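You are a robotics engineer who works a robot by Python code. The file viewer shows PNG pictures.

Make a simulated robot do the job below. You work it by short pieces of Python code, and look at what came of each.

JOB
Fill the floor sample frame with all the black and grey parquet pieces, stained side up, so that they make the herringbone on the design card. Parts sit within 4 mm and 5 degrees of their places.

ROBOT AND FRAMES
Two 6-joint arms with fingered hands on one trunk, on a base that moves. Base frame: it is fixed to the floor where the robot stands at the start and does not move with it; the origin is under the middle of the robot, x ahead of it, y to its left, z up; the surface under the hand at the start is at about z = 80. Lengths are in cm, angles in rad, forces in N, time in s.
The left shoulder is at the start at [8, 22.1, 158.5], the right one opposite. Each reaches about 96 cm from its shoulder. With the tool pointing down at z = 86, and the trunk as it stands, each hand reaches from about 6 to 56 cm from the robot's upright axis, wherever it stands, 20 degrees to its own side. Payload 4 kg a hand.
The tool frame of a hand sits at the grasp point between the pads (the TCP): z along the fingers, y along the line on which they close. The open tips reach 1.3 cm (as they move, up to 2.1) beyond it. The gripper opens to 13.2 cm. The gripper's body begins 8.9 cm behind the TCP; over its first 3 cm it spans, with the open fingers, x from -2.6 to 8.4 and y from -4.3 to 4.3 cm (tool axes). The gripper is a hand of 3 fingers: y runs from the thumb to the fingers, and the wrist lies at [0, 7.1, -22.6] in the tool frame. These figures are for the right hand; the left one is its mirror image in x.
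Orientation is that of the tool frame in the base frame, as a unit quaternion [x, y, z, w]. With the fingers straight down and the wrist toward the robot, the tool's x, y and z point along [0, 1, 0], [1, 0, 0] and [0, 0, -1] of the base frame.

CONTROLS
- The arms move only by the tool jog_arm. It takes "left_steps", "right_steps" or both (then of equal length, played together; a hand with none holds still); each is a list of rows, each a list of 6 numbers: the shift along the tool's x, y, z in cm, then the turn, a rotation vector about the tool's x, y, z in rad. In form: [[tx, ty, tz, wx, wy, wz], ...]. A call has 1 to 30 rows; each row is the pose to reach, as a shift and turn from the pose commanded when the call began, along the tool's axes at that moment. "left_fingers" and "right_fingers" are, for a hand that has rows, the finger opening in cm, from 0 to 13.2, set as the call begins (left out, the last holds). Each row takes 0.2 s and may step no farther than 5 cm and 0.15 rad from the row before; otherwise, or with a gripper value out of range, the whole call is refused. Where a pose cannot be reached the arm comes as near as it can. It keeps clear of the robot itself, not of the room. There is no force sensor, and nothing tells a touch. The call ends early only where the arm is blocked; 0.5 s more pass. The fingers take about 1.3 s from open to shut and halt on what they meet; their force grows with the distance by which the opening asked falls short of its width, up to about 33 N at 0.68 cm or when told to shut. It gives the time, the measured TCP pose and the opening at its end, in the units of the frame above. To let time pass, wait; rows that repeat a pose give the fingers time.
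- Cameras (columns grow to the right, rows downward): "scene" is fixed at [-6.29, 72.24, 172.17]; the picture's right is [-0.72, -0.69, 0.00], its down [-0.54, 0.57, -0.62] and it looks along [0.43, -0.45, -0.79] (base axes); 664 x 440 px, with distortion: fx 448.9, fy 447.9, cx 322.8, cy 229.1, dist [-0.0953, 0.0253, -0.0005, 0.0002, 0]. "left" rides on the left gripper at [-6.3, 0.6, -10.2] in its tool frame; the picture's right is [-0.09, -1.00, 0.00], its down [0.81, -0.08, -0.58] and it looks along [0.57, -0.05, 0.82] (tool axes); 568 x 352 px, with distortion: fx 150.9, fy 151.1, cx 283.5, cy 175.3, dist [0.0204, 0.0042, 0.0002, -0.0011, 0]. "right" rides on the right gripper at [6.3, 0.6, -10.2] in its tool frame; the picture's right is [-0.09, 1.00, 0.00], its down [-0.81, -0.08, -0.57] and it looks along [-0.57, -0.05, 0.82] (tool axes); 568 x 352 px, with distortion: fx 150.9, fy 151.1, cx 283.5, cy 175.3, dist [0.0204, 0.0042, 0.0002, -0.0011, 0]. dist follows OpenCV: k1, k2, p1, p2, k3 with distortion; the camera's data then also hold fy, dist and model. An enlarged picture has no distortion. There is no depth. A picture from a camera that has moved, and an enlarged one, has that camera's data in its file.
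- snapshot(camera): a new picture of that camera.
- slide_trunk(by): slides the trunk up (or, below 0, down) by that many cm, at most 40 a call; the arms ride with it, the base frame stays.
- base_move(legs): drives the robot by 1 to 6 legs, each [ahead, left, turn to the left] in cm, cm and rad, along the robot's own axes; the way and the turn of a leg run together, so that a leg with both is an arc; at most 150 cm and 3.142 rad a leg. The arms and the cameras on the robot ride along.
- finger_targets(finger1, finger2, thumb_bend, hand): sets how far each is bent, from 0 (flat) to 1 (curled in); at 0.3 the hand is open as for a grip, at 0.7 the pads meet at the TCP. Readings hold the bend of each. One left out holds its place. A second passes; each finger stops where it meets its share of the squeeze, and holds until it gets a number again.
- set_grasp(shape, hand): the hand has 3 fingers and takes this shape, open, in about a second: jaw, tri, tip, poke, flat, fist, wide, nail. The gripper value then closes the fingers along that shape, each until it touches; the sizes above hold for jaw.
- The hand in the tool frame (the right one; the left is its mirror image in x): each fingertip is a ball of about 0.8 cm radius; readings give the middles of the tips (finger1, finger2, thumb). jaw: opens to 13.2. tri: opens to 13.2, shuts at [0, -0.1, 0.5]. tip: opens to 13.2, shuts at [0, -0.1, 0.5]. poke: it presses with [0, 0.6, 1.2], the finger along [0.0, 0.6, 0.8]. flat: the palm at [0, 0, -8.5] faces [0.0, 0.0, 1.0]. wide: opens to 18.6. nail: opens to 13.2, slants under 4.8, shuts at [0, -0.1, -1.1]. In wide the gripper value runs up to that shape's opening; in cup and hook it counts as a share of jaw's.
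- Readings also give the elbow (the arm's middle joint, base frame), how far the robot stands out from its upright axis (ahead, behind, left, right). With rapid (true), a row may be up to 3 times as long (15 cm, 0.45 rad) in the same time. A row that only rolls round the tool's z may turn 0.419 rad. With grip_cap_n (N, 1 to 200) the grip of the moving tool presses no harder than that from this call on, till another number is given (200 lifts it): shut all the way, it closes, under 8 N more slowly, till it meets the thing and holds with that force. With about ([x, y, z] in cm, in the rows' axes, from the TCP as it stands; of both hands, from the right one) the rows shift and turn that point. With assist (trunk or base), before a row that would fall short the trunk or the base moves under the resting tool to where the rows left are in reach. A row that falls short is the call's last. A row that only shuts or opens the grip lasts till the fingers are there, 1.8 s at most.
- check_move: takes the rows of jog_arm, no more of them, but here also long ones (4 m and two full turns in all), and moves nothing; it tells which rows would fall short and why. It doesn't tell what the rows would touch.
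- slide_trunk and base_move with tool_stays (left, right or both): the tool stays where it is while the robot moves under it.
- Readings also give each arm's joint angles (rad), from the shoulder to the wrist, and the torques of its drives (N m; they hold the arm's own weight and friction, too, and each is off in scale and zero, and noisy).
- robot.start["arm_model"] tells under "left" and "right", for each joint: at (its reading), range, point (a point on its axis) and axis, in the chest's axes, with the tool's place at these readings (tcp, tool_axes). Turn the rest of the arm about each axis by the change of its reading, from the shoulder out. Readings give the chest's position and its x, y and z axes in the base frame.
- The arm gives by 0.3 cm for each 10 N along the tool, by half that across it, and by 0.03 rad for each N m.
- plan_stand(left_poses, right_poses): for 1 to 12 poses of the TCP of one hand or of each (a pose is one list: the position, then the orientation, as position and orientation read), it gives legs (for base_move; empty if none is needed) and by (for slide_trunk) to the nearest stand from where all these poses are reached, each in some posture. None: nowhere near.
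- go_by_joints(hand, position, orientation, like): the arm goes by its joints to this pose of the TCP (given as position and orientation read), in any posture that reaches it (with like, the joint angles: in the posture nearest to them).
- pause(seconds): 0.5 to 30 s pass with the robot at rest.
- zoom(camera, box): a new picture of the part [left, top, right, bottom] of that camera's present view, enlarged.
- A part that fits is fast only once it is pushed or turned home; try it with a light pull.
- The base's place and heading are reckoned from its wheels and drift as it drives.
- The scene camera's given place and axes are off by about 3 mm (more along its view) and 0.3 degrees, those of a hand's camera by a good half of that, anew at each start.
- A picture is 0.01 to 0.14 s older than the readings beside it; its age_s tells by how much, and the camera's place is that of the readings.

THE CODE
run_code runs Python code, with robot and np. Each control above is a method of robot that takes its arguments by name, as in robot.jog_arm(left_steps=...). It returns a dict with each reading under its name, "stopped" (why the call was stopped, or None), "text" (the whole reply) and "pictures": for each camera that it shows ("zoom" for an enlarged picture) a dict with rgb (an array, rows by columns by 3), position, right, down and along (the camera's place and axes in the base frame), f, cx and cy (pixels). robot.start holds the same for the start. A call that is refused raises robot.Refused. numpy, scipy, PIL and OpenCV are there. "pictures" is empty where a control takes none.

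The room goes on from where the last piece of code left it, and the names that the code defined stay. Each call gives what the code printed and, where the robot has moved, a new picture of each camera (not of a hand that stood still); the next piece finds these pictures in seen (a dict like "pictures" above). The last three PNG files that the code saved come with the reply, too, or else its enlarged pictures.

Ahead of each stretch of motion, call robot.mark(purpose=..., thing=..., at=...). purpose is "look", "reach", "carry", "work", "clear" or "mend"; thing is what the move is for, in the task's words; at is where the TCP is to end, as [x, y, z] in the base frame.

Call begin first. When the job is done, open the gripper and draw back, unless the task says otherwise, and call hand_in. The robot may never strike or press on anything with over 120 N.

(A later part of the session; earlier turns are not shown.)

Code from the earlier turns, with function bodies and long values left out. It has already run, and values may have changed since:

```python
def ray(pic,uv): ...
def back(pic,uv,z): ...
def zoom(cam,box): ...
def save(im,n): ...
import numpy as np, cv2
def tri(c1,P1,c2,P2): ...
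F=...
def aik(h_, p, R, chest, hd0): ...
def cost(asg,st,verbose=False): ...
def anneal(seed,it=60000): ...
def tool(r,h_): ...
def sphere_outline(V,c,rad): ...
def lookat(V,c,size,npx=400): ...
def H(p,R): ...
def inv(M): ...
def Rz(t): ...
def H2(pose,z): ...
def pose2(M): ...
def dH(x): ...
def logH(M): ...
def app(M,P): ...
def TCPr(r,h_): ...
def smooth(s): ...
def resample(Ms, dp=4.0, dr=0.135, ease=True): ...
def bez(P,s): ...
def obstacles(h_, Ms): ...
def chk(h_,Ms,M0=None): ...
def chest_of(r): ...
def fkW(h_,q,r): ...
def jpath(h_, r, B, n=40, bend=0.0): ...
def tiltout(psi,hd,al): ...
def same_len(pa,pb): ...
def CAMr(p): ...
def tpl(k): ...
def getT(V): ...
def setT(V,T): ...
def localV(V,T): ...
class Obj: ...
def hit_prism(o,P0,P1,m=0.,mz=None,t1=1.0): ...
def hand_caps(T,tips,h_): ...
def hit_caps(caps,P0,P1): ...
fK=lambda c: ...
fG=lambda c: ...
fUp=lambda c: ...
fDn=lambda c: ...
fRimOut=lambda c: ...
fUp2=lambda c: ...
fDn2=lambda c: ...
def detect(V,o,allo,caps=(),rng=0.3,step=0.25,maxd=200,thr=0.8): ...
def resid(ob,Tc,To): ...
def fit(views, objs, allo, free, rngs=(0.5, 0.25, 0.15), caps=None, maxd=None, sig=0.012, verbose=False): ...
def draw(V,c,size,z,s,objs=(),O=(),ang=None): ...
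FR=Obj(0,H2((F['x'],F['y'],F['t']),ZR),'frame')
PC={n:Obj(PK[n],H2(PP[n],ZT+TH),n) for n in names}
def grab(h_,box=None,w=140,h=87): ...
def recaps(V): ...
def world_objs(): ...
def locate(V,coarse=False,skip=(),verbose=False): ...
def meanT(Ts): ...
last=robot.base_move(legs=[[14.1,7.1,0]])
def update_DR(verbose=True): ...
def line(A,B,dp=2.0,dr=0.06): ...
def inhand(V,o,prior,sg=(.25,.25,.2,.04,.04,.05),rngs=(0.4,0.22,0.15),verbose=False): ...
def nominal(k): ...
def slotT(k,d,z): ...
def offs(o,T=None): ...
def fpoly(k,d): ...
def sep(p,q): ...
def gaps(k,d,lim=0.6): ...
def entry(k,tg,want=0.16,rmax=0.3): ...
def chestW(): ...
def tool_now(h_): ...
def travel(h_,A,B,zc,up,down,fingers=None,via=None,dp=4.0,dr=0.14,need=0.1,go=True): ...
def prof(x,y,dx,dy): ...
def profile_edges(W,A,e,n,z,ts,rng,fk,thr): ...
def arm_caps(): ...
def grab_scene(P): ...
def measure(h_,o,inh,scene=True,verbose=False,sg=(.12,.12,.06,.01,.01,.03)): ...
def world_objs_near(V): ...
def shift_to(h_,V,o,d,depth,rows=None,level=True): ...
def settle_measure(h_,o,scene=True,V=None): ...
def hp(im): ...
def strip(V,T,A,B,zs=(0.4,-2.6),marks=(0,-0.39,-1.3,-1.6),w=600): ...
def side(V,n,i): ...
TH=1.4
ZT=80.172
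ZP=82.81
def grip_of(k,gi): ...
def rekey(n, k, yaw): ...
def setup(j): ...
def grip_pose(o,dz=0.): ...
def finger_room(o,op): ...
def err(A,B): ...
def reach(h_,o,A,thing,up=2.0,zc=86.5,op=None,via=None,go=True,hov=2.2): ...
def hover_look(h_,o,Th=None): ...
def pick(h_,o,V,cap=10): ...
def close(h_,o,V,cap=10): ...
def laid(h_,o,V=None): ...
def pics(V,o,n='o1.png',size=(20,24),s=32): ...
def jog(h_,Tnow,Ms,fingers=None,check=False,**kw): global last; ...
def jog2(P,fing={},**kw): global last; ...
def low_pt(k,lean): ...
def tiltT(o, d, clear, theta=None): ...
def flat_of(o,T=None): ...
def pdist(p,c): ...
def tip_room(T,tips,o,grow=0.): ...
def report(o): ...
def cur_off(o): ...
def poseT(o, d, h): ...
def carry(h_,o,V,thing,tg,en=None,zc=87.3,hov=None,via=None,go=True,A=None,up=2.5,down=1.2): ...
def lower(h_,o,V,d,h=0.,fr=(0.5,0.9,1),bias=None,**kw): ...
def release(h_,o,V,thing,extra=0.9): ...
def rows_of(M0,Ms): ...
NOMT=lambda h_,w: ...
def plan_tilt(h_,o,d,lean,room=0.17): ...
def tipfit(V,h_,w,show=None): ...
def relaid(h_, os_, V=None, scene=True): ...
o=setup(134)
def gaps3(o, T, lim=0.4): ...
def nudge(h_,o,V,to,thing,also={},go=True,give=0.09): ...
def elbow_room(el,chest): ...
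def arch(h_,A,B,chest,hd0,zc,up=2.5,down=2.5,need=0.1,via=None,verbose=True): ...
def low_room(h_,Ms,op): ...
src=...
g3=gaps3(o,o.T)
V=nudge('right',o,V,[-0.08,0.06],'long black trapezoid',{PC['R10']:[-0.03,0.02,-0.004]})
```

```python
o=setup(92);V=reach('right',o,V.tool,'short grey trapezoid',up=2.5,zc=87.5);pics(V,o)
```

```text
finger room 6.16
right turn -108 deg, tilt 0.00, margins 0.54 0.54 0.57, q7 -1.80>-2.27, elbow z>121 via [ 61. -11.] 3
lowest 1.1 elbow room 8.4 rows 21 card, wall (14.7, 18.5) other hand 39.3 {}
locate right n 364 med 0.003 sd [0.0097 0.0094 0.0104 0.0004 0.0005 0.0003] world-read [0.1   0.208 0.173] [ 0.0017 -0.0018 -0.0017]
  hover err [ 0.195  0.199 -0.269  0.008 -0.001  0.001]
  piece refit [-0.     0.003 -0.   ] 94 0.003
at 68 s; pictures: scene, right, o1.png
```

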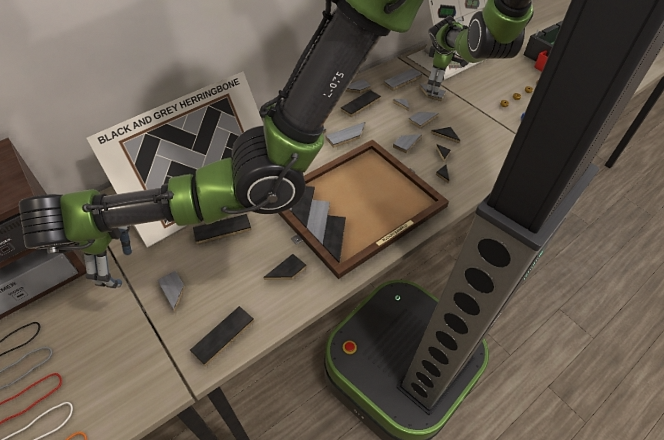

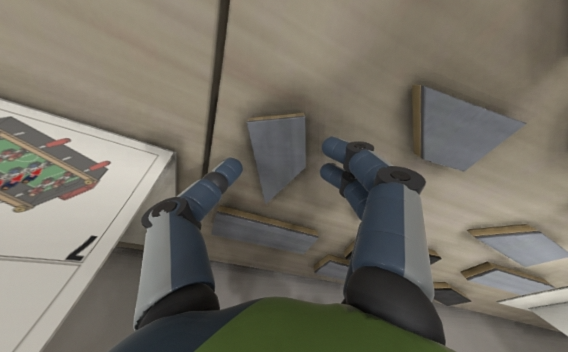

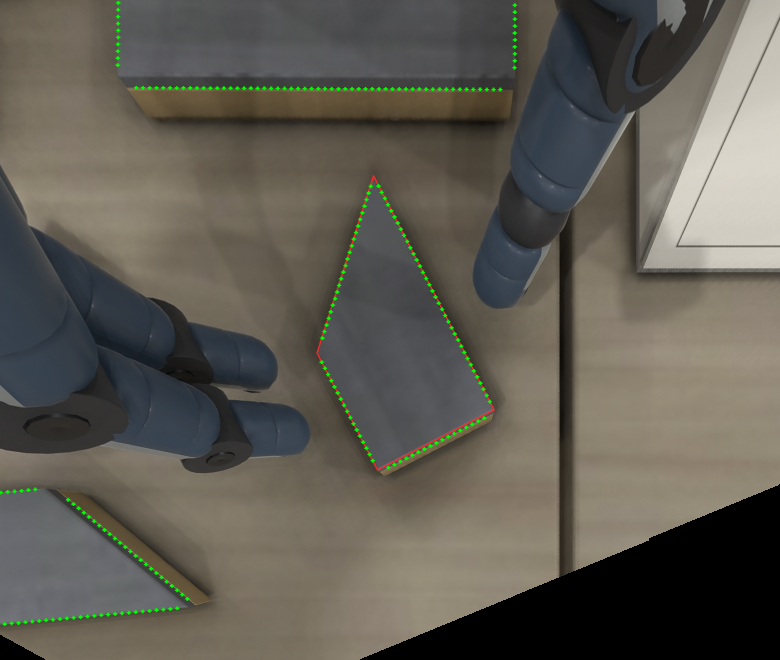

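```python
def tri2(pa,ua,pb,ub): return tri(pa['position'],pa['position']+ray(pa,ua)[0],pb['position'],pb['position']+ray(pb,ub)[0])
s0=robot.start['pictures']['scene'];r0=robot.start['pictures']['right'];rn=seen['right']
print(back(s0,[[446,79]],ZT),back(r0,[[281,219]],ZT),back(rn,[[174,151]],ZT))
im=np.hstack([cv2.resize(s0['rgb'][0:100,400:530],None,fx=5,fy=5),cv2.resize(r0['rgb'][205:305,255:385],None,fx=5,fy=5)]);save(im,'o1.png')
save(zoom('scene',[395,0,530,110])['rgb'],'o2.png')
```

```text
[[ 59.27191501 -61.20027157  80.172     ]] [[ 57.48884939 -59.63478032  80.172     ]] [[ 57.74660071 -59.30166626  80.172     ]]
at 68 s; pictures: o1.png, o2.png
```

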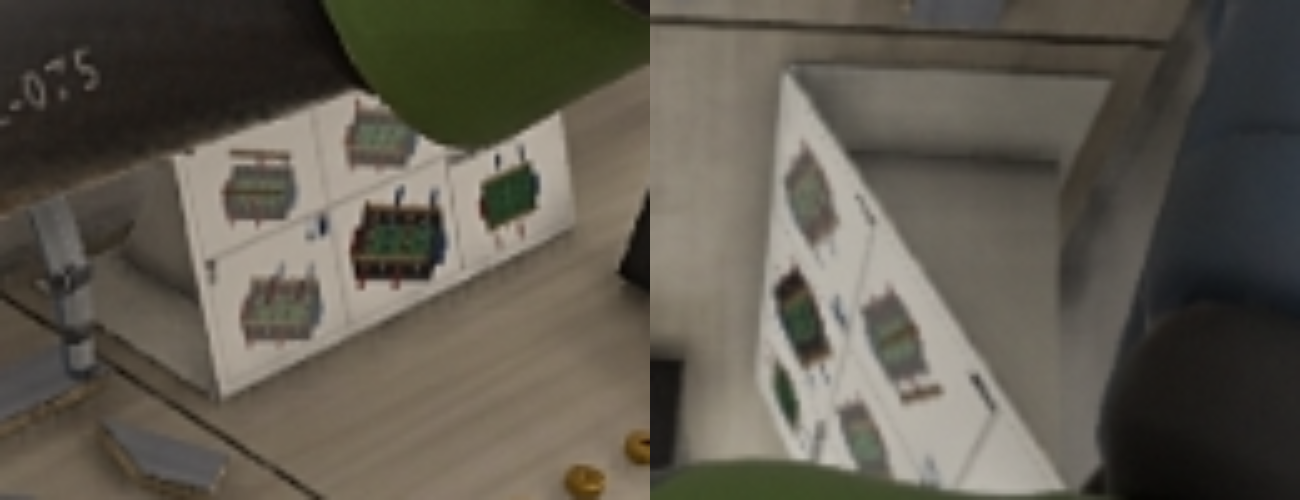

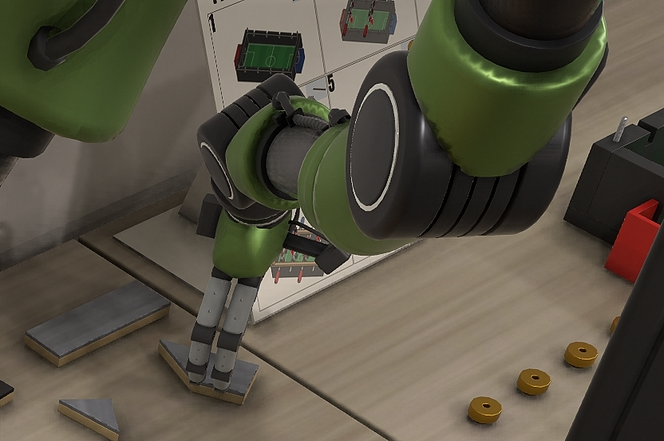

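```python
HP=np.array([[0,4.2,0.5,1.0],[0,-4.2,0.5,1.0],[0,5.9,-4,1.5],[0,-5.9,-4,1.5],[0,0,-11,4.6],[6.6,0.6,-11.8,2.0],[0,3,-17,5],[0,7.1,-22.6,7.0]])
def obstacles(h_,Ms):
    P=HP[:,:3]*[1 if h_=='right' else -1,1,1];X=np.array([app(M,P) for M in Ms]);r=HP[:,3]
    ub=np.array([np.cos(F['t']),np.sin(F['t']),0]);hb=np.cross([0,0,1],ub)
    wall=((np.array([86.3,0.,0])-X)@hb-r).min()
    v=hb*np.cos(1.018)+np.array([0,0,1])*np.sin(1.018);n=np.cross(ub,v);d=X-np.array([70.0,55.2,80.3])
    a=d@ub;b=d@v;card=(np.sqrt((a-np.clip(a,0,42.5))**2+(b-np.clip(b,0,33))**2+(d@n)**2)-r).min()
    d=X-np.array([57.6,-59.4,80.2]);st=(np.hypot(np.maximum(-(d@ub),0),np.maximum((d[...,2]*0.4-d@hb)*0.93,0))-r).min()
    return round(float(min(card,st)),1),round(float(wall),1)
print(obstacles('right',[grip_pose(o)]))
V=pick('right',o,V);pics(V,o)
plan_tilt('right',o,[0.08,0.08,0],[1,-1]);o.theta=0;o.depth=0.12
for d in ([0.02,0.06,0],[0.06,0.1,0],[0.1,0.14,0]): print(d,gaps(5,d),tip_room(poseT(o,d,0)@inv(o.inh),NOMT('right',4.4),o))
carry('right',o,V,'short grey trapezoid',[0.04,0.08,0],en=[0.1,0.1,0],go=False,zc=87.5)
```

```text
(4.3, 18.7)
locate right n 276 med 0.003 sd [0.0105 0.0138 0.0124 0.0008 0.0006 0.0006] world-read [0.134 0.2   0.045] [-0.0003 -0.0003  0.0006]
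  grip pose err [ 0.04  -0.032 -0.057 -0.005  0.001  0.002]
locate right n 181 med 0.002 sd [0.0216 0.0351 0.0156 0.0012 0.0009 0.001 ] world-read [0.134 0.21  0.047] [ 0.0008 -0.      0.0001]
  grip 4.4 hand moved [-0.     0.009 -0.008 -0.001 -0.    -0.001]
piece R8 n 73 med 0.004 sd [0.0143 0.0085 0.0202 0.0039 0.0031 0.0024] moved [ 0.022  0.035 -0.    -0.     0.002  0.004] top z 81.572 tips z [-0.2  -0.23 -0.12]
theta 0.05 clear 1.00 tip room [1.24 0.18 0.21] [0.91 0.14 0.24] q [-1.42 -0.14 -0.    1.39 -0.72 -0.82 -1.96] margin 0.45
[0.02, 0.06, 0] {'l': 0.155, 'f': 0.143, 4: 0.14} [1.44 0.49 0.21]
[0.06, 0.1, 0] {'l': 0.195, 'f': 0.183, 4: 0.14} [1.47 0.5  0.21]
[0.1, 0.14, 0] {'l': 0.235, 'f': 0.223, 4: 0.139} [1.51 0.5  0.21]
entry [0.1 0.1 0. ] {'l': 0.235, 'f': 0.183, 4: 0.168} target {'l': 0.175, 'f': 0.163, 4: 0.14}
right turn 107 deg, tilt 0.00, margins 0.43 0.49 0.48, q7 -2.17>-2.06, elbow z>121 via [ 58. -10.] 2
lowest 1.1 elbow room 7.3 rows 21 card, wall (4.3, 18.6) other hand 41.7 {}
[]
at 70 s; pictures: scene, right, o1.png
```

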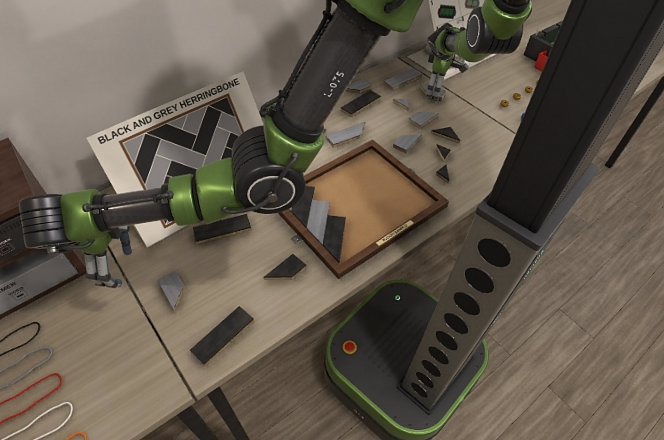

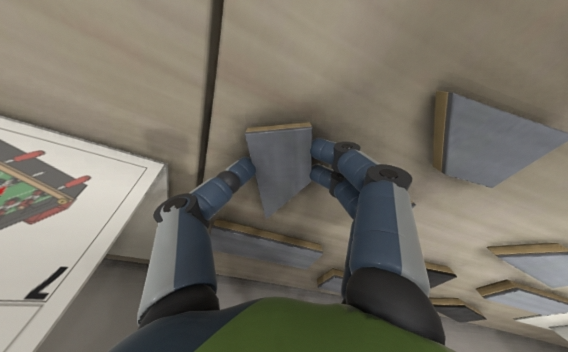

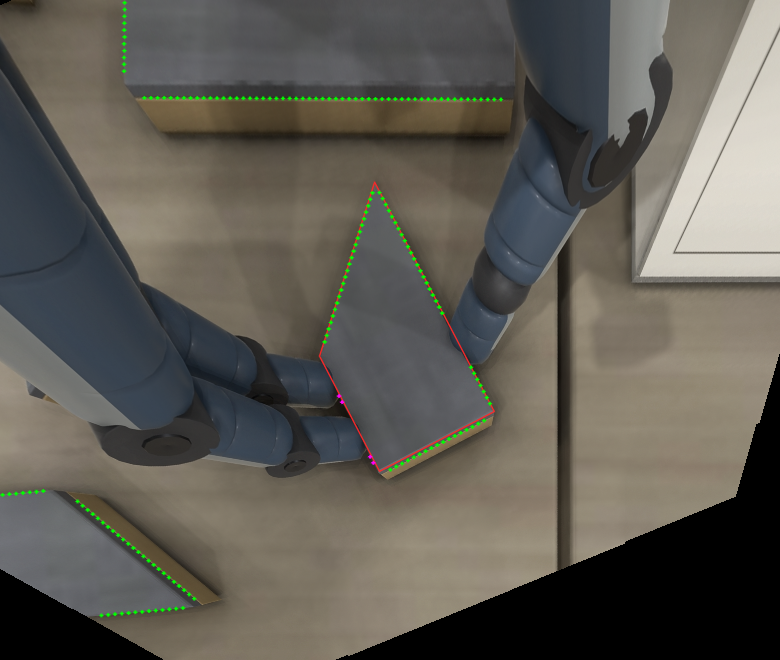

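```python
V=carry('right',o,V,'short grey trapezoid',[0.0,0.07,0],en=[0.04,0.08,0],zc=87.5,hov=1.2)
V=lower('right',o,V,[0.0,0.07,0],grip_cap_n=5);pics(V,o)
```

```text
entry [0.04 0.08 0.  ] {'l': 0.175, 'f': 0.163, 4: 0.14} target {'l': 0.135, 'f': 0.153, 4: 0.119}
right turn 107 deg, tilt 0.00, margins 0.43 0.48 0.48, q7 -2.17>-2.07, elbow z>121 via [ 58. -10.] 2
lowest 1.1 elbow room 7.3 rows 21 card, wall (4.3, 18.6) other hand 41.6 {}
locate right n 164 med 0.003 sd [0.03   0.0193 0.0145 0.001  0.0018 0.0016] world-read [-0.016  0.025  0.098] [0.0009 0.0001 0.0028]
  piece: hand-only [ 0.243  0.015 -0.001] scene pts 38 edges [('r', 1, 3, 0.033), ('r', 2, 17, 0.003), ('r', 3, 25, 0.009), ('s', 0, 24, 0.011), ('s', 1, 4, 0.043), ('s', 2, 10, 0.017)] slip [-0.018 -0.009  0.012  0.02  -0.008 -0.002] grip 4.39
  offset [ 0.265  0.006 -0.005] tilt [ 0.0205 -0.0084] bottom over laid tops [1.18 1.24 1.33 1.37] gaps {'l': 0.385, 'f': 0.083, 4: 0.358}
  tip room [2.43 1.79 1.59]
  hover err [-0.105 -0.231  0.187 -0.    -0.    -0.003]
locate right n 161 med 0.002 sd [0.0199 0.0157 0.0118 0.001  0.0011 0.001 ] world-read [-0.075  0.031  0.124] [0.0012 0.0003 0.0009]
  piece: hand-only [-0.091  0.128  0.001] scene pts 69 edges [('r', 0, 24, 0.004), ('r', 2, 17, 0.016), ('r', 3, 27, 0.012), ('s', 0, 24, 0.014), ('s', 1, 4, 0.025), ('s', 2, 17, 0.002), ('s', 3, 24, 0.001)] slip [-0.044  0.031 -0.015  0.003  0.002 -0.001] grip 4.39
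  offset [-0.11   0.093  0.002] tilt [0.0005 0.0054] bottom over laid tops [-0.09 -0.13 -0.15 -0.13] gaps {'l': 0.029, 'f': 0.167, 4: 0.019}
  tip room [1.47 0.46 0.13]
  asked [ 0.113  0.251 -1.414 -0.009 -0.02  -0.005] err [0.006 0.066 0.01  0.004 0.002 0.003] torq [-0.86, 5.69, 1.14, 7.14, -0.8, 0.49, -0.05]
at 77 s; pictures: scene, right, o1.png
```

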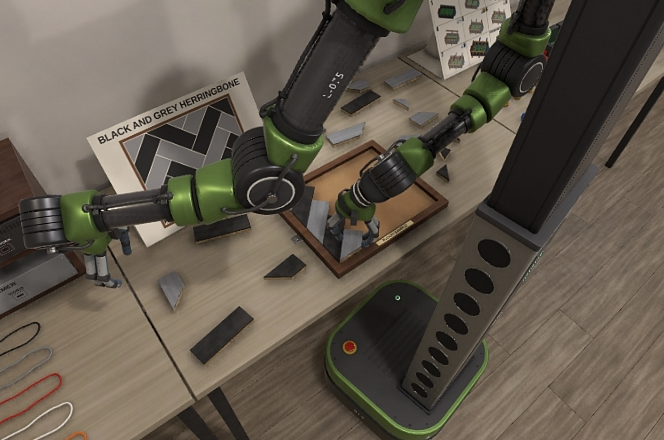

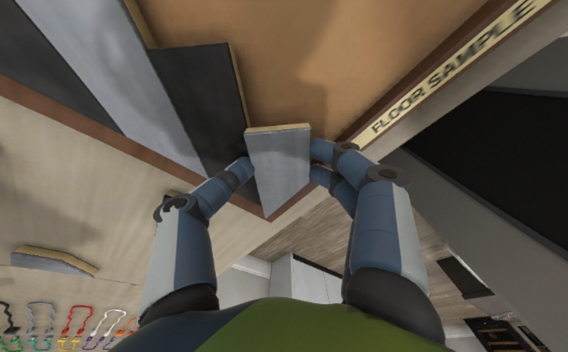

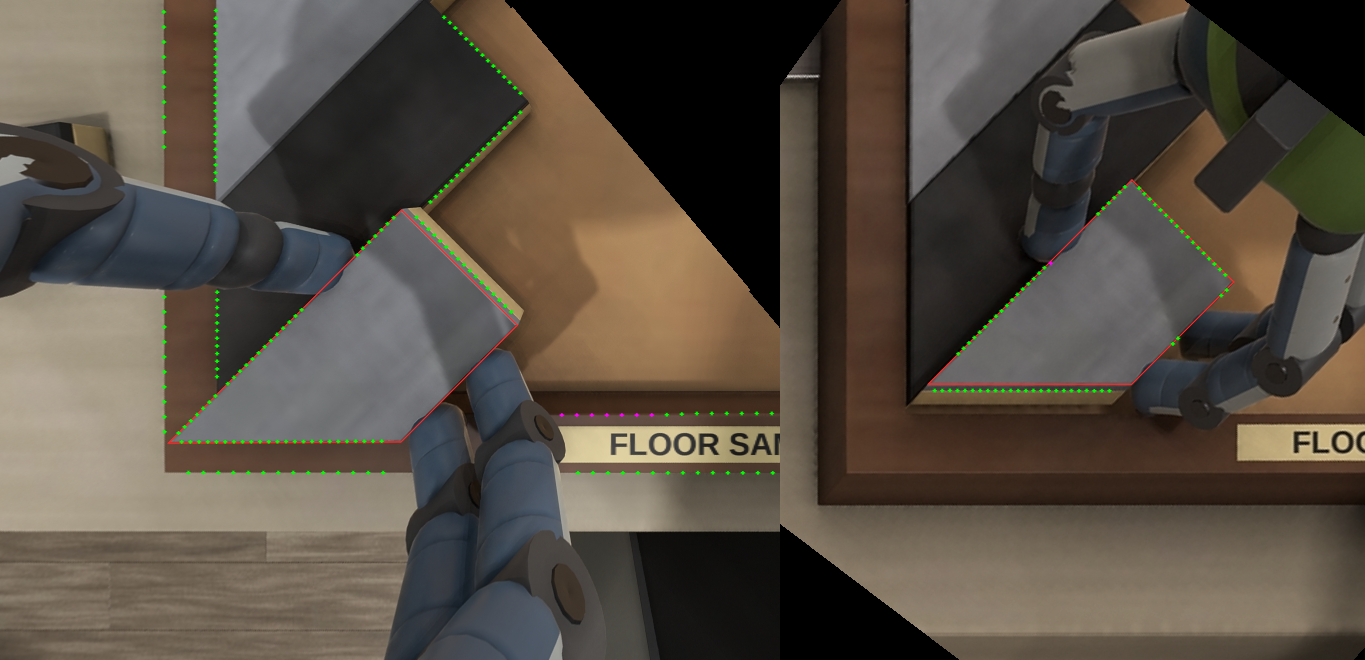

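```python
V=lower('right',o,V,[-0.01,0.085,0],fr=(0.7,1));g=gaps(o.k,offs(o))
if min(g.values())>0.03: V=release('right',o,V,'short grey trapezoid')
pics(V,o)
```

```text
locate right n 163 med 0.002 sd [0.0201 0.0157 0.0116 0.001  0.0011 0.001 ] world-read [-0.087 -0.069 -0.001] [-0.0014  0.0025  0.0011]
  piece: hand-only [0.08  0.14  0.002] scene pts 36 edges [('r', 0, 24, 0.005), ('r', 2, 17, 0.012), ('r', 3, 27, 0.009), ('s', 0, 24, 0.01), ('s', 2, 12, 0.003)] slip [-0.002  0.005 -0.003 -0.001  0.001  0.002] grip 4.39
  offset [0.06  0.115 0.003] tilt [ 0.001  -0.0064] bottom over laid tops [-0.16 -0.11 -0.09 -0.11] gaps {'l': 0.203, 'f': 0.179, 4: 0.117}
  tip room [1.51 0.49 0.12]
  asked [-0.025 -0.097  0.006 -0.004  0.003  0.002] err [ 0.014 -0.073  0.01  -0.007 -0.001  0.002] torq [-0.25, 6.84, 0.81, 6.89, -0.58, 0.34, -0.14]
locate right n 165 med 0.002 sd [0.0201 0.0155 0.0115 0.001  0.0011 0.0009] world-read [-0.1   -0.077  0.002] [-0.0014  0.0003  0.0011]
  free fit: top [ 0.01 -0.01 -0.02 -0.02] sd z [0.009 0.004 0.007]
  laid R8 5 sd [0.005 0.008 0.002] edges [('r', 0, 24, 0.002), ('r', 1, 17, -0.005), ('r', 2, 17, 0.017), ('s', 0, 24, 0.001), ('s', 1, 17, 0.001), ('s', 2, 17, -0.006)]
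  offset [0.233 0.354 0.01 ] gaps {'l': 0.393, 'f': 0.384, 4: 0.046}
  shift on release [0.173 0.239 0.006]
at 79 s; pictures: scene, right, o1.png
```

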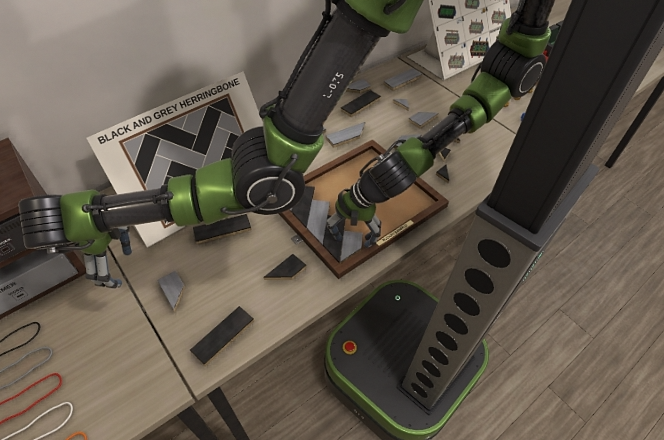

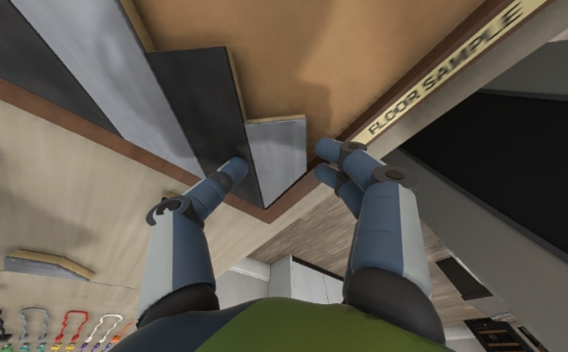

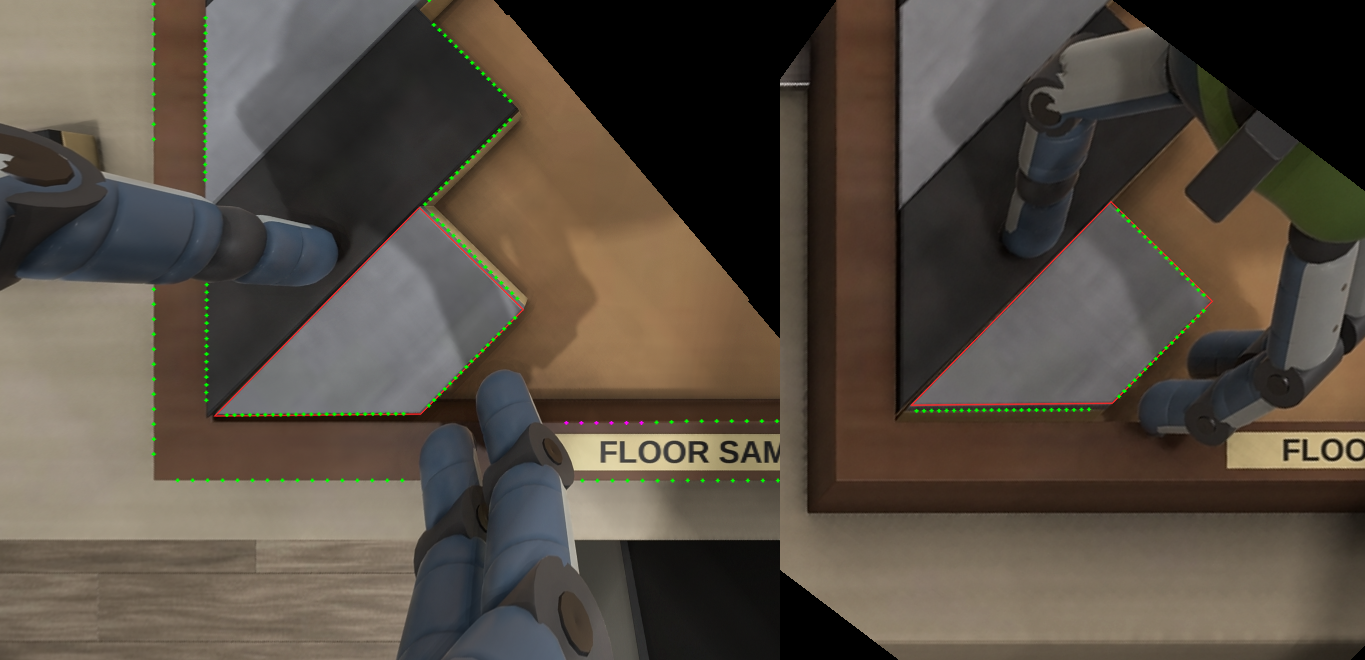

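```python
o=setup(129);print(o.g);V=reach('right',o,V.tool,'small black triangle',up=2.0,zc=87);pics(V,o,size=(14,16),s=48)
```

```text
(array([-0.        ,  0.12239959]), np.float64(1.5707963267948966), np.float64(2.426974006424171))
finger room 3.83
right turn -174 deg, tilt 0.00, margins 0.49 0.22 0.27, q7 -2.08>-0.59, elbow z>121 via [36.  0.] 0
lowest 1.9 elbow room 3.4 rows 24 card, wall (24.3, 40.1) other hand 41.8 {}
locate right n 367 med 0.005 sd [0.0099 0.0101 0.0127 0.0005 0.0004 0.0004] world-read [-0.019 -0.047  0.117] [-0.0008  0.     -0.0001]
  hover err [-0.022  0.103 -0.145  0.004  0.002 -0.001]
  piece refit [-0.009  0.011 -0.   ] 56 0.005
at 84 s; pictures: scene, right, o1.png
```

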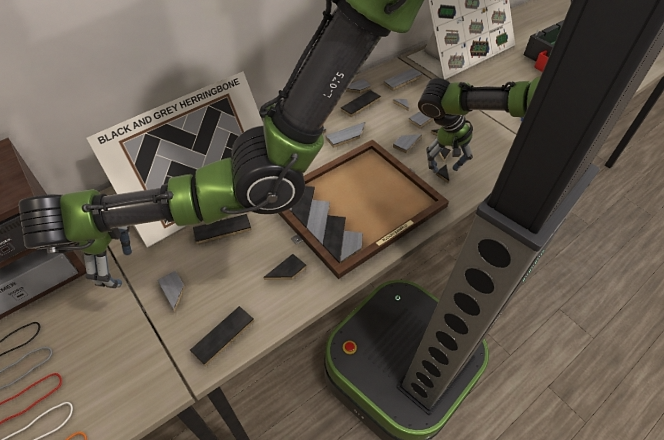

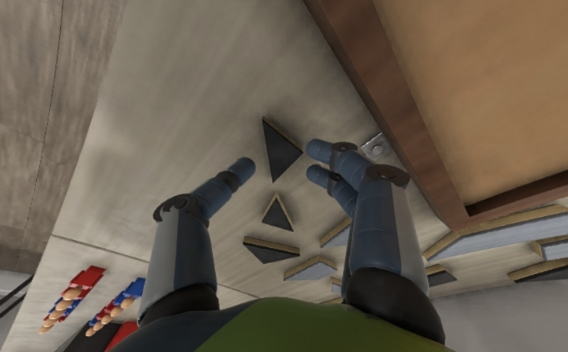

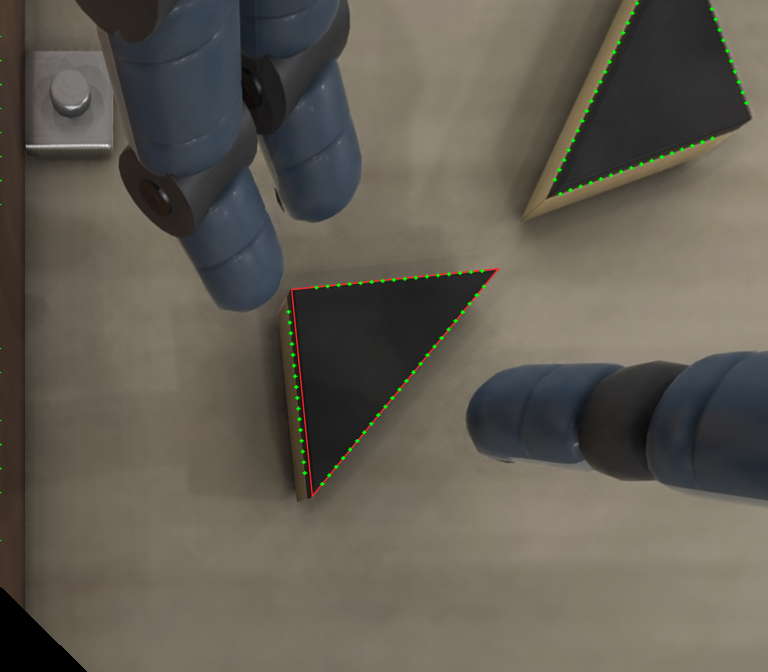

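```python
V=pick('right',o,V);save(zoom('right',[220,110,350,200])['rgb'],'o2.png');print(last['right_fingertips'])
if getattr(o,'held',False) and last['right_grip_width']>1.8:
    o.theta=0;o.depth=0.08
    V=carry('right',o,V,'small black triangle',[-0.04,0.05,0],en=[0.0,0.06,0],zc=87,hov=1.2)
pics(V,o,size=(14,16),s=48)
```

```text
locate right n 307 med 0.003 sd [0.0088 0.0099 0.012  0.0006 0.0004 0.0005] world-read [0.052 0.033 0.227] [-0.0009  0.0022  0.0017]
  grip pose err [ 0.048  0.043 -0.075 -0.003 -0.003 -0.001]
locate right n 250 med 0.004 sd [0.013  0.0166 0.017  0.0008 0.0005 0.0006] world-read [0.04  0.04  0.221] [-0.0007  0.0015  0.0017]
  grip 2.34 hand moved [-0.002  0.006 -0.016  0.    -0.001 -0.   ]
piece R14 n 35 med 0.010 sd [0.0179 0.022  0.0273 0.004  0.004  0.0051] moved [ 0.108  0.061  0.023 -0.001 -0.001 -0.002] top z 81.595 tips z [-0.36 -0.29 -0.11]
[[1.17, 1.87, 0.54], [-1.23, 1.86, 0.48], [0.01, -1.8, 0.29]]
entry [0.   0.06 0.  ] {'f': 0.143, 5: 0.113} target {'f': 0.133, 5: 0.092}
right turn -51 deg, tilt 0.10, margins 0.32 0.14 0.43, q7 -0.54>1.15, elbow z>121 via [31. -1.] 0
lowest 1.1 elbow room 3.7 rows 12 card, wall (27.0, 40.2) other hand 41.8 {}
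locate right n 185 med 0.007 sd [0.0111 0.011  0.014  0.0005 0.0006 0.0004] world-read [-0.078 -0.145  0.126] [ 0.0014 -0.0017  0.0016]
  piece: hand-only [0.138 0.002 0.007] scene pts 22 edges [('r', 0, 16, 0.002), ('r', 1, 8, 0.005), ('r', 2, 8, 0.0), ('s', 0, 9, -0.006), ('s', 1, 6, -0.008), ('s', 2, 8, 0.001)] slip [-0.039  0.021  0.056 -0.003  0.003  0.003] grip 2.22
  offset [0.122 0.008 0.006] tilt [-0.0022  0.0076] bottom over laid tops [1.3  1.25 1.27] gaps {'f': 0.073, 5: 0.251}
  tip room [1.35 1.81 1.88]
  hover err [-0.097 -0.148  0.096  0.005 -0.001  0.003]
at 90 s; pictures: scene, right, o2.png, o1.png
```

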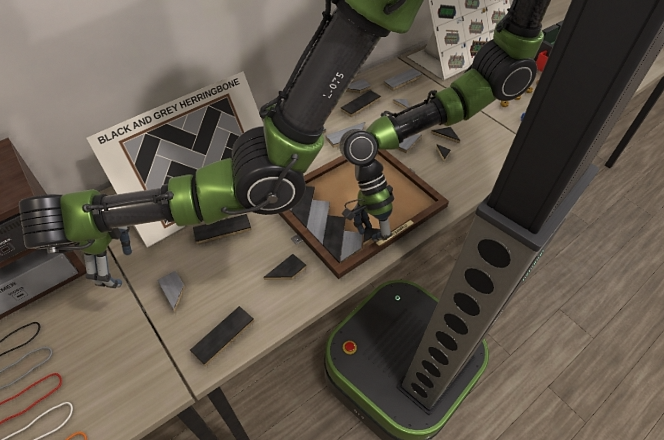

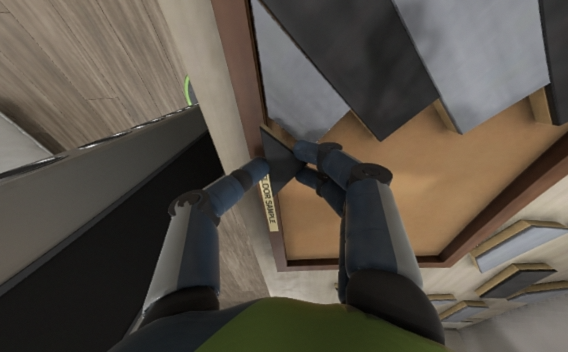

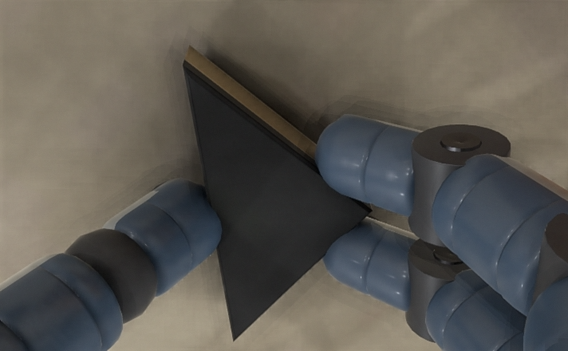

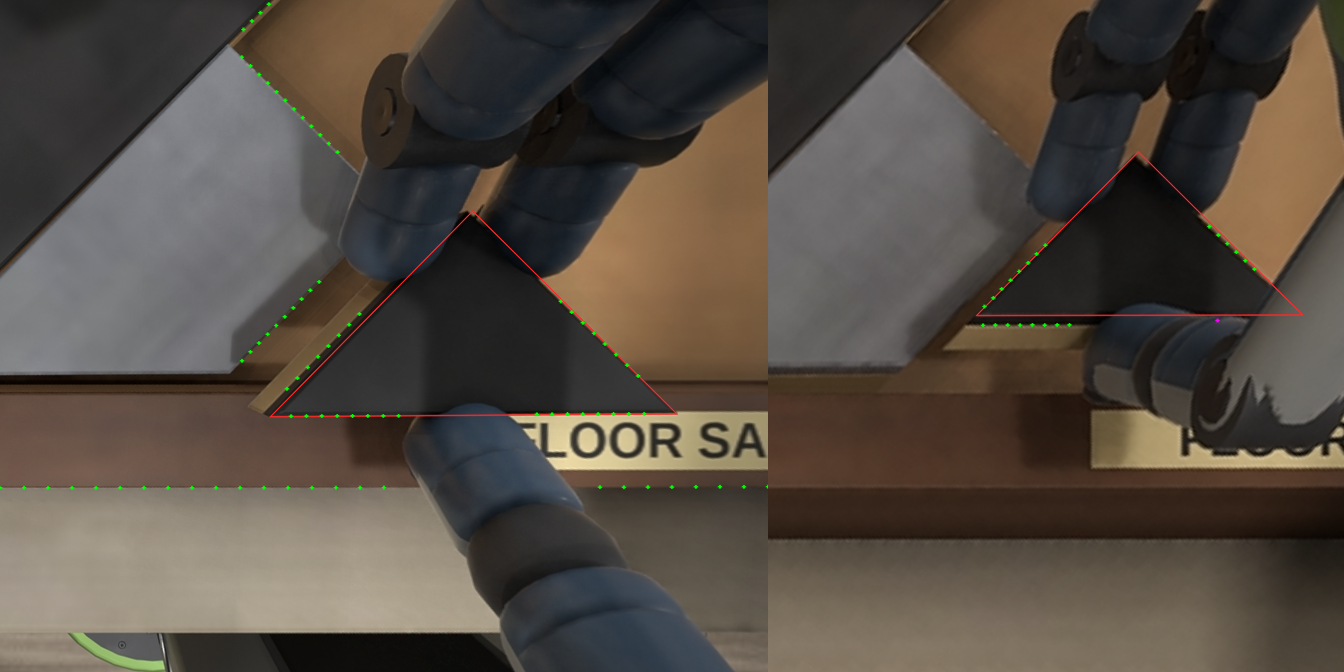

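```python
V=lower('right',o,V,[-0.02,0.07,0],h=0.1);g=gaps(o.k,offs(o))
if min(g.values())>0.04: V=release('right',o,V,'small black triangle')
pics(V,o,size=(14,16),s=48)
```

```text
locate right n 150 med 0.005 sd [0.0237 0.0128 0.0134 0.0011 0.0017 0.0006] world-read [ 0.094 -0.15   0.167] [ 0.0008 -0.0001  0.0007]
  piece: hand-only [-0.013  0.009 -0.006] scene pts 15 edges [('r', 0, 17, 0.019), ('r', 1, 9, 0.002), ('r', 2, 9, 0.003), ('s', 0, 9, 0.002), ('s', 1, 6, 0.0)] slip [-0.014 -0.083  0.    -0.001 -0.005 -0.003] grip 2.13
  offset [-0.008  0.007 -0.004] tilt [-0.0003 -0.0086] bottom over laid tops [0.04 0.09 0.06] gaps {'f': 0.078, 5: 0.134}
  tip room [0.13 0.8  0.63]
  asked [ 0.083  0.131 -1.252 -0.002 -0.008  0.006] err [ 0.016 -0.028  0.044 -0.004  0.    -0.001] torq [-0.27, 7.91, 0.85, 5.86, 0.14, 0.07, -0.16]
locate right n 148 med 0.005 sd [0.0248 0.0129 0.0139 0.0011 0.0018 0.0007] world-read [ 0.092 -0.152  0.154] [ 0.0009 -0.0001  0.0009]
  free fit: top [0.1  0.1  0.07] sd z [0.017 0.008 0.015]
  laid R14 6 sd [0.009 0.01  0.005] edges [('r', 0, 24, 0.049), ('r', 1, 16, 0.004), ('s', 0, 11, -0.01), ('s', 1, 12, 0.001), ('s', 2, 16, 0.004)]
  offset [ 0.213 -0.016 -0.003] gaps {'f': 0.058, 5: 0.309}
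  shift on release [ 0.221 -0.023  0.001]
at 92 s; pictures: scene, right, o1.png
```

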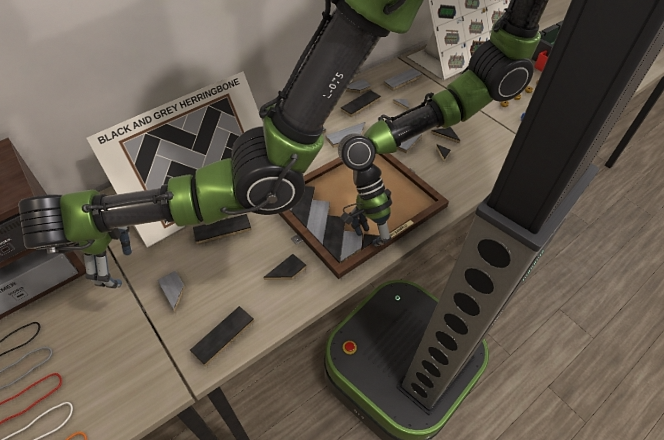

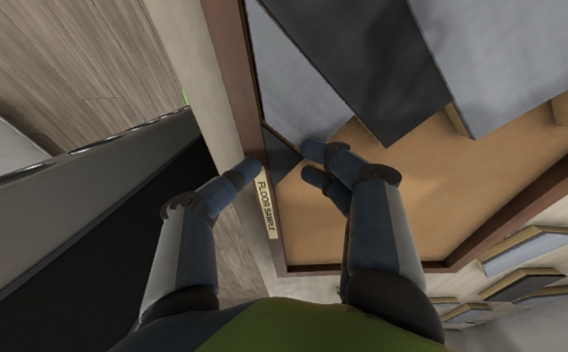

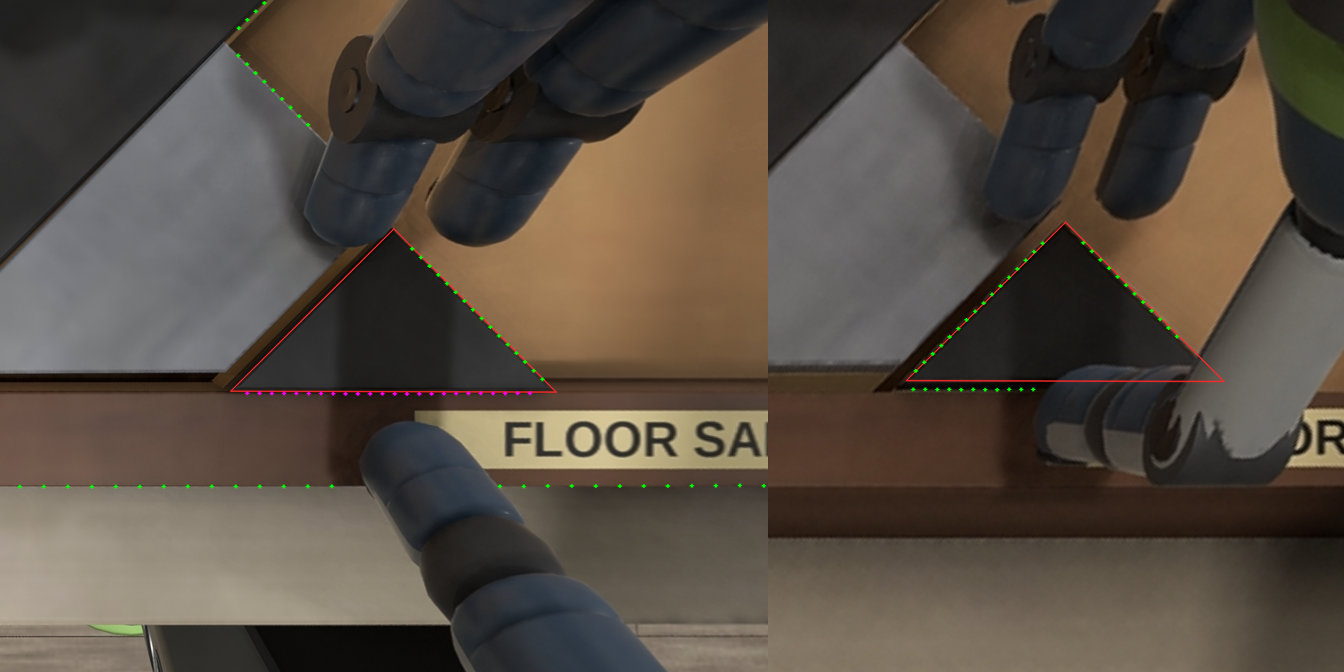

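```python
o=setup(60)
for dz in (0,2.2,4):
    T=grip_pose(o,dz);q,m,el=aik('right',T[:3,3],T[:3,:3],chestW(),0.);print(q.round(2),m)
V=reach('right',o,V.tool,'long grey trapezoid',up=2.0,zc=87);pics(V,o)
```

```text
[-0.03  0.49  0.    0.47  0.22 -1.63  0.29] 0.00788177288306019
[-0.03  0.4   0.    0.71  0.22 -1.77  0.32] 0.23757715130866153
[-0.03  0.35  0.    0.84  0.23 -1.85  0.34] 0.1531997237754137
finger room 2.22
right turn -9 deg, tilt 0.00, margins 0.46 0.10 0.24, q7 1.14>0.32, elbow z>121 via [52.  9.] 0
lowest 1.9 elbow room 12.3 rows 13 card, wall (13.5, 8.1) other hand 41.7 {}
locate right n 384 med 0.007 sd [0.0075 0.0075 0.009  0.0004 0.0003 0.0003] world-read [0.099 0.071 0.062] [-0.0003  0.0015  0.0005]
  hover err [-0.07   0.036 -0.09   0.003  0.007 -0.002]
  piece refit [0.004 0.002 0.001] 132 0.004
at 95 s; pictures: scene, right, o1.png
```

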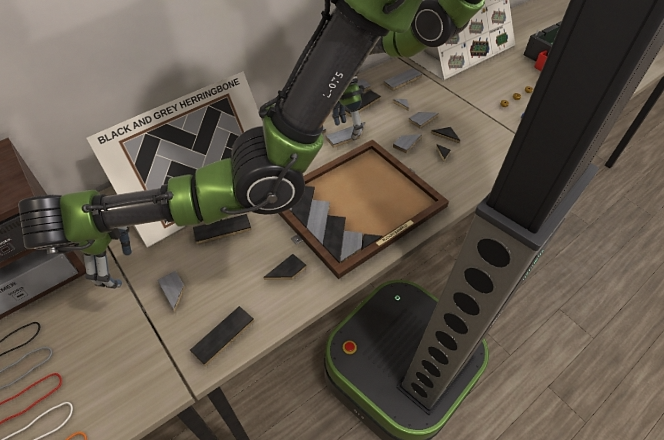

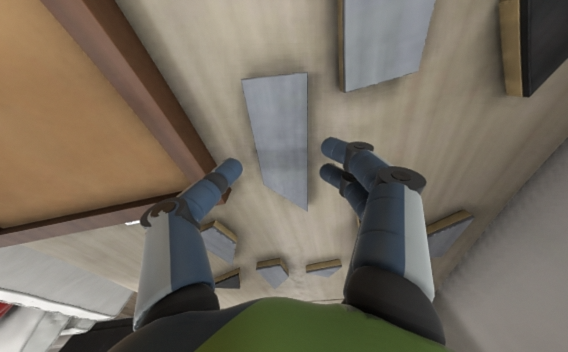

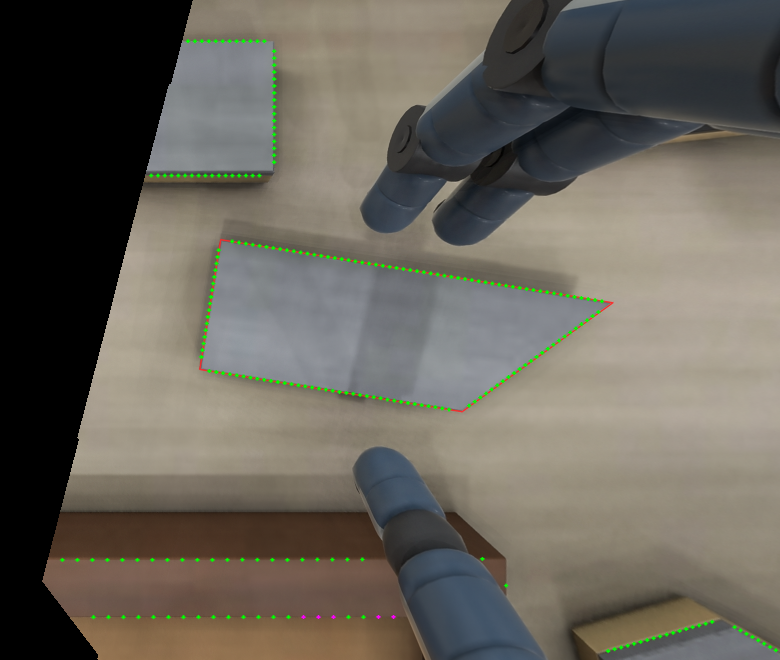

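```python
V=pick('right',o,V);pics(V,o)
plan_tilt('right',o,[0.35,0.3,0],[1,1])
for d in ([0.3,0.3,0],[0.35,0.25,0],[0.4,0.22,0],[0.4,0.3,0]): print(d,gaps(7,d),gaps3(o,poseT(o,d,0)))
```

```text
locate right n 282 med 0.005 sd [0.009  0.0088 0.0098 0.0006 0.0005 0.0004] world-read [-0.073  0.049  0.049] [-0.0001  0.0013  0.0002]
  grip pose err [ 0.055  0.053  0.007  0.002 -0.005 -0.003]
locate right n 156 med 0.005 sd [0.0135 0.0101 0.0107 0.0007 0.0006 0.0004] world-read [-0.057  0.052  0.049] [-0.0024  0.0007  0.    ]
  grip 4.41 hand moved [-0.014 -0.007 -0.04   0.    -0.001 -0.   ]
piece R3 n 108 med 0.003 sd [0.0057 0.0085 0.0144 0.0024 0.0037 0.0011] moved [ 0.036 -0.013  0.029  0.003  0.001  0.002] top z 81.601 tips z [-0.19 -0.25 -0.15]
theta 0.23 clear 0.12 tip room [0.25 0.25 0.24] [0.13 0.13 0.36] q [-0.75 -0.22 -0.    1.39  0.98 -1.24  1.32] margin 0.77
[0.3, 0.3, 0] {'f': 0.383, 5: 0.064, 6: 0.36, 4: 0.148} {'f': 0.383, 5: 0.187, 4: 0.148}
[0.35, 0.25, 0] {'f': 0.333, 5: 0.064, 6: 0.36, 4: 0.219} {'f': 0.333, 5: 0.19, 4: 0.219}
[0.4, 0.22, 0] {'f': 0.303, 5: 0.078, 6: 0.374, 4: 0.276} {'f': 0.303, 5: 0.203, 4: 0.275}
[0.4, 0.3, 0] {'f': 0.383, 5: 0.135, 6: 0.431, 4: 0.219} {'f': 0.383, 5: 0.257, 4: 0.218}
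at 98 s; pictures: scene, right, o1.png
```

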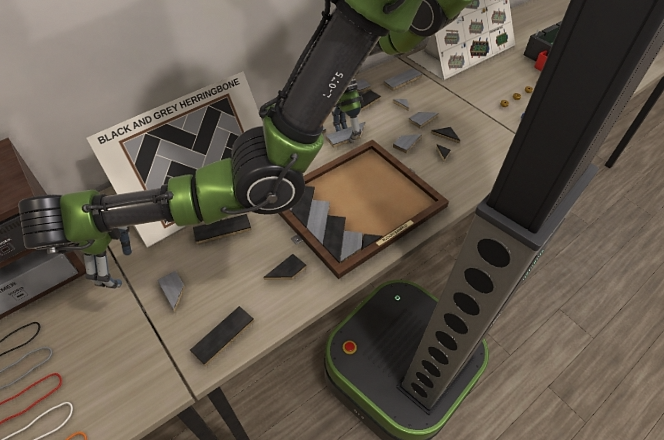

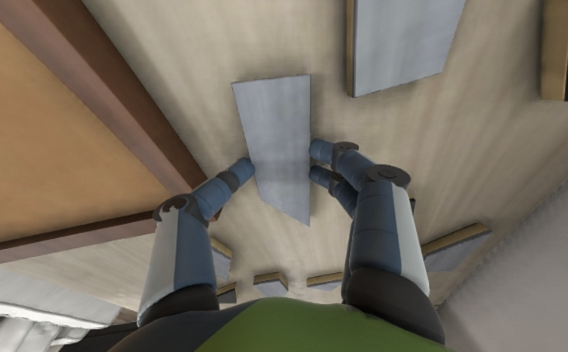

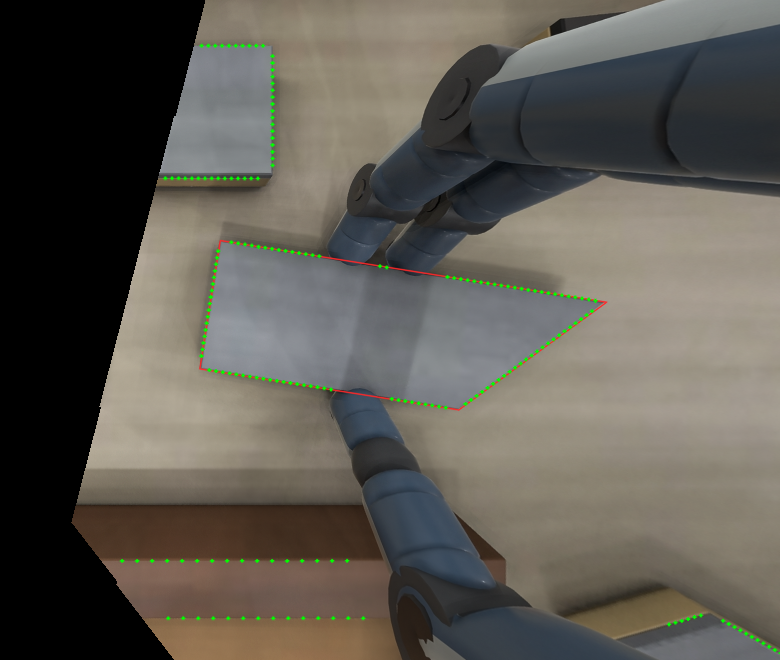

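```python
V=carry('right',o,V,'long grey trapezoid',[0.4,0.22,0],en=[0.42,0.24,0],zc=87.5,up=2.8)
V=lower('right',o,V,[0.4,0.22,0]);g3=gaps3(o,o.T);print(g3)
if min(g3.values())>0.02 and min(gaps(o.k,cur_off(o)).values())>-0.01:
    V=release('right',o,V,'long grey trapezoid')
pics(V,o)
```

```text
entry [0.42 0.24 0.  ] {'f': 0.323, 5: 0.107, 6: 0.403, 4: 0.276} target {'f': 0.303, 5: 0.078, 6: 0.374, 4: 0.276}
right turn -36 deg, tilt 0.00, margins 0.03 0.08 0.74, q7 0.29>1.37, elbow z>121 via [48.  1.] 0
lowest 1.4 elbow room 11.1 rows 12 card, wall (15.8, 8.2) other hand 47.1 {}
locate right n 120 med 0.003 sd [0.0287 0.0193 0.0161 0.0006 0.0017 0.0009] world-read [-0.019  0.016  0.1  ] [-0.0001  0.0037  0.0005]
  piece: hand-only [0.965 0.382 0.002] scene pts 107 edges [('r', 0, 14, 0.005), ('r', 1, 21, -0.001), ('r', 2, 33, 0.001), ('r', 3, 17, -0.002), ('s', 0, 27, -0.001), ('s', 1, 24, 0.008), ('s', 2, 39, 0.001), ('s', 3, 17, 0.006)] slip [-0.004  0.03  -0.027 -0.005  0.006 -0.002] grip 4.41
  flat offset [0.691 0.094 0.003] corners over floor [2.85 2.92 1.84 1.73] gaps {'f': 0.18, 5: 0.19, 6: 0.487, 4: 0.565}
  tip room [1.98 1.93 1.92]
  hover err [-0.189 -0.253  0.003 -0.004  0.007  0.005]
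locate right n 120 med 0.002 sd [0.0411 0.0262 0.0203 0.0009 0.0022 0.0013] world-read [-0.02  -0.123  0.076] [ 0.0039  0.0004 -0.0015]
  piece: hand-only [0.583 0.496 0.002] scene pts 89 edges [('r', 0, 3, 0.016), ('r', 1, 19, -0.001), ('r', 2, 35, 0.001), ('r', 3, 12, -0.003), ('s', 0, 27, 0.001), ('s', 1, 24, -0.002), ('s', 2, 38, -0.001)] slip [ 0.003  0.001 -0.015 -0.003 -0.002 -0.   ] grip 4.41
  flat offset [0.304 0.245 0.003] corners over floor [1.19 1.17 0.08 0.1 ] gaps {'f': 0.33, 5: 0.023, 6: 0.32, 4: 0.184}
  tip room [0.34 0.25 0.2 ]
  asked [ 1.450e-01  2.730e-01 -1.674e+00 -9.000e-03  8.000e-03  1.000e-03] err [ 0.041  0.087 -0.007  0.003 -0.003  0.002] torq [-0.29, 4.12, 1.02, 5.86, 0.49, 0.01, -0.09]
{'f': 0.351, 5: 0.15, 4: 0.184}
locate right n 122 med 0.002 sd [0.041  0.0278 0.0238 0.0011 0.0022 0.0015] world-read [-0.03  -0.122  0.075] [ 0.0034  0.0001 -0.0014]
  free fit: top [ 0.    0.02  0.02 -0.02] sd z [0.011 0.005 0.003]
  laid R3 7 sd [0.01  0.009 0.001] edges [('r', 1, 24, 0.013), ('r', 2, 55, -0.002), ('s', 1, 24, -0.009), ('s', 2, 41, 0.003)]
  offset [ 0.434  0.398 -0.009] gaps {'f': 0.415, 5: 0.241, 6: 0.506, 4: 0.168}
  shift on release [ 0.13   0.153 -0.012]
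at 103 s; pictures: scene, right, o1.png
```

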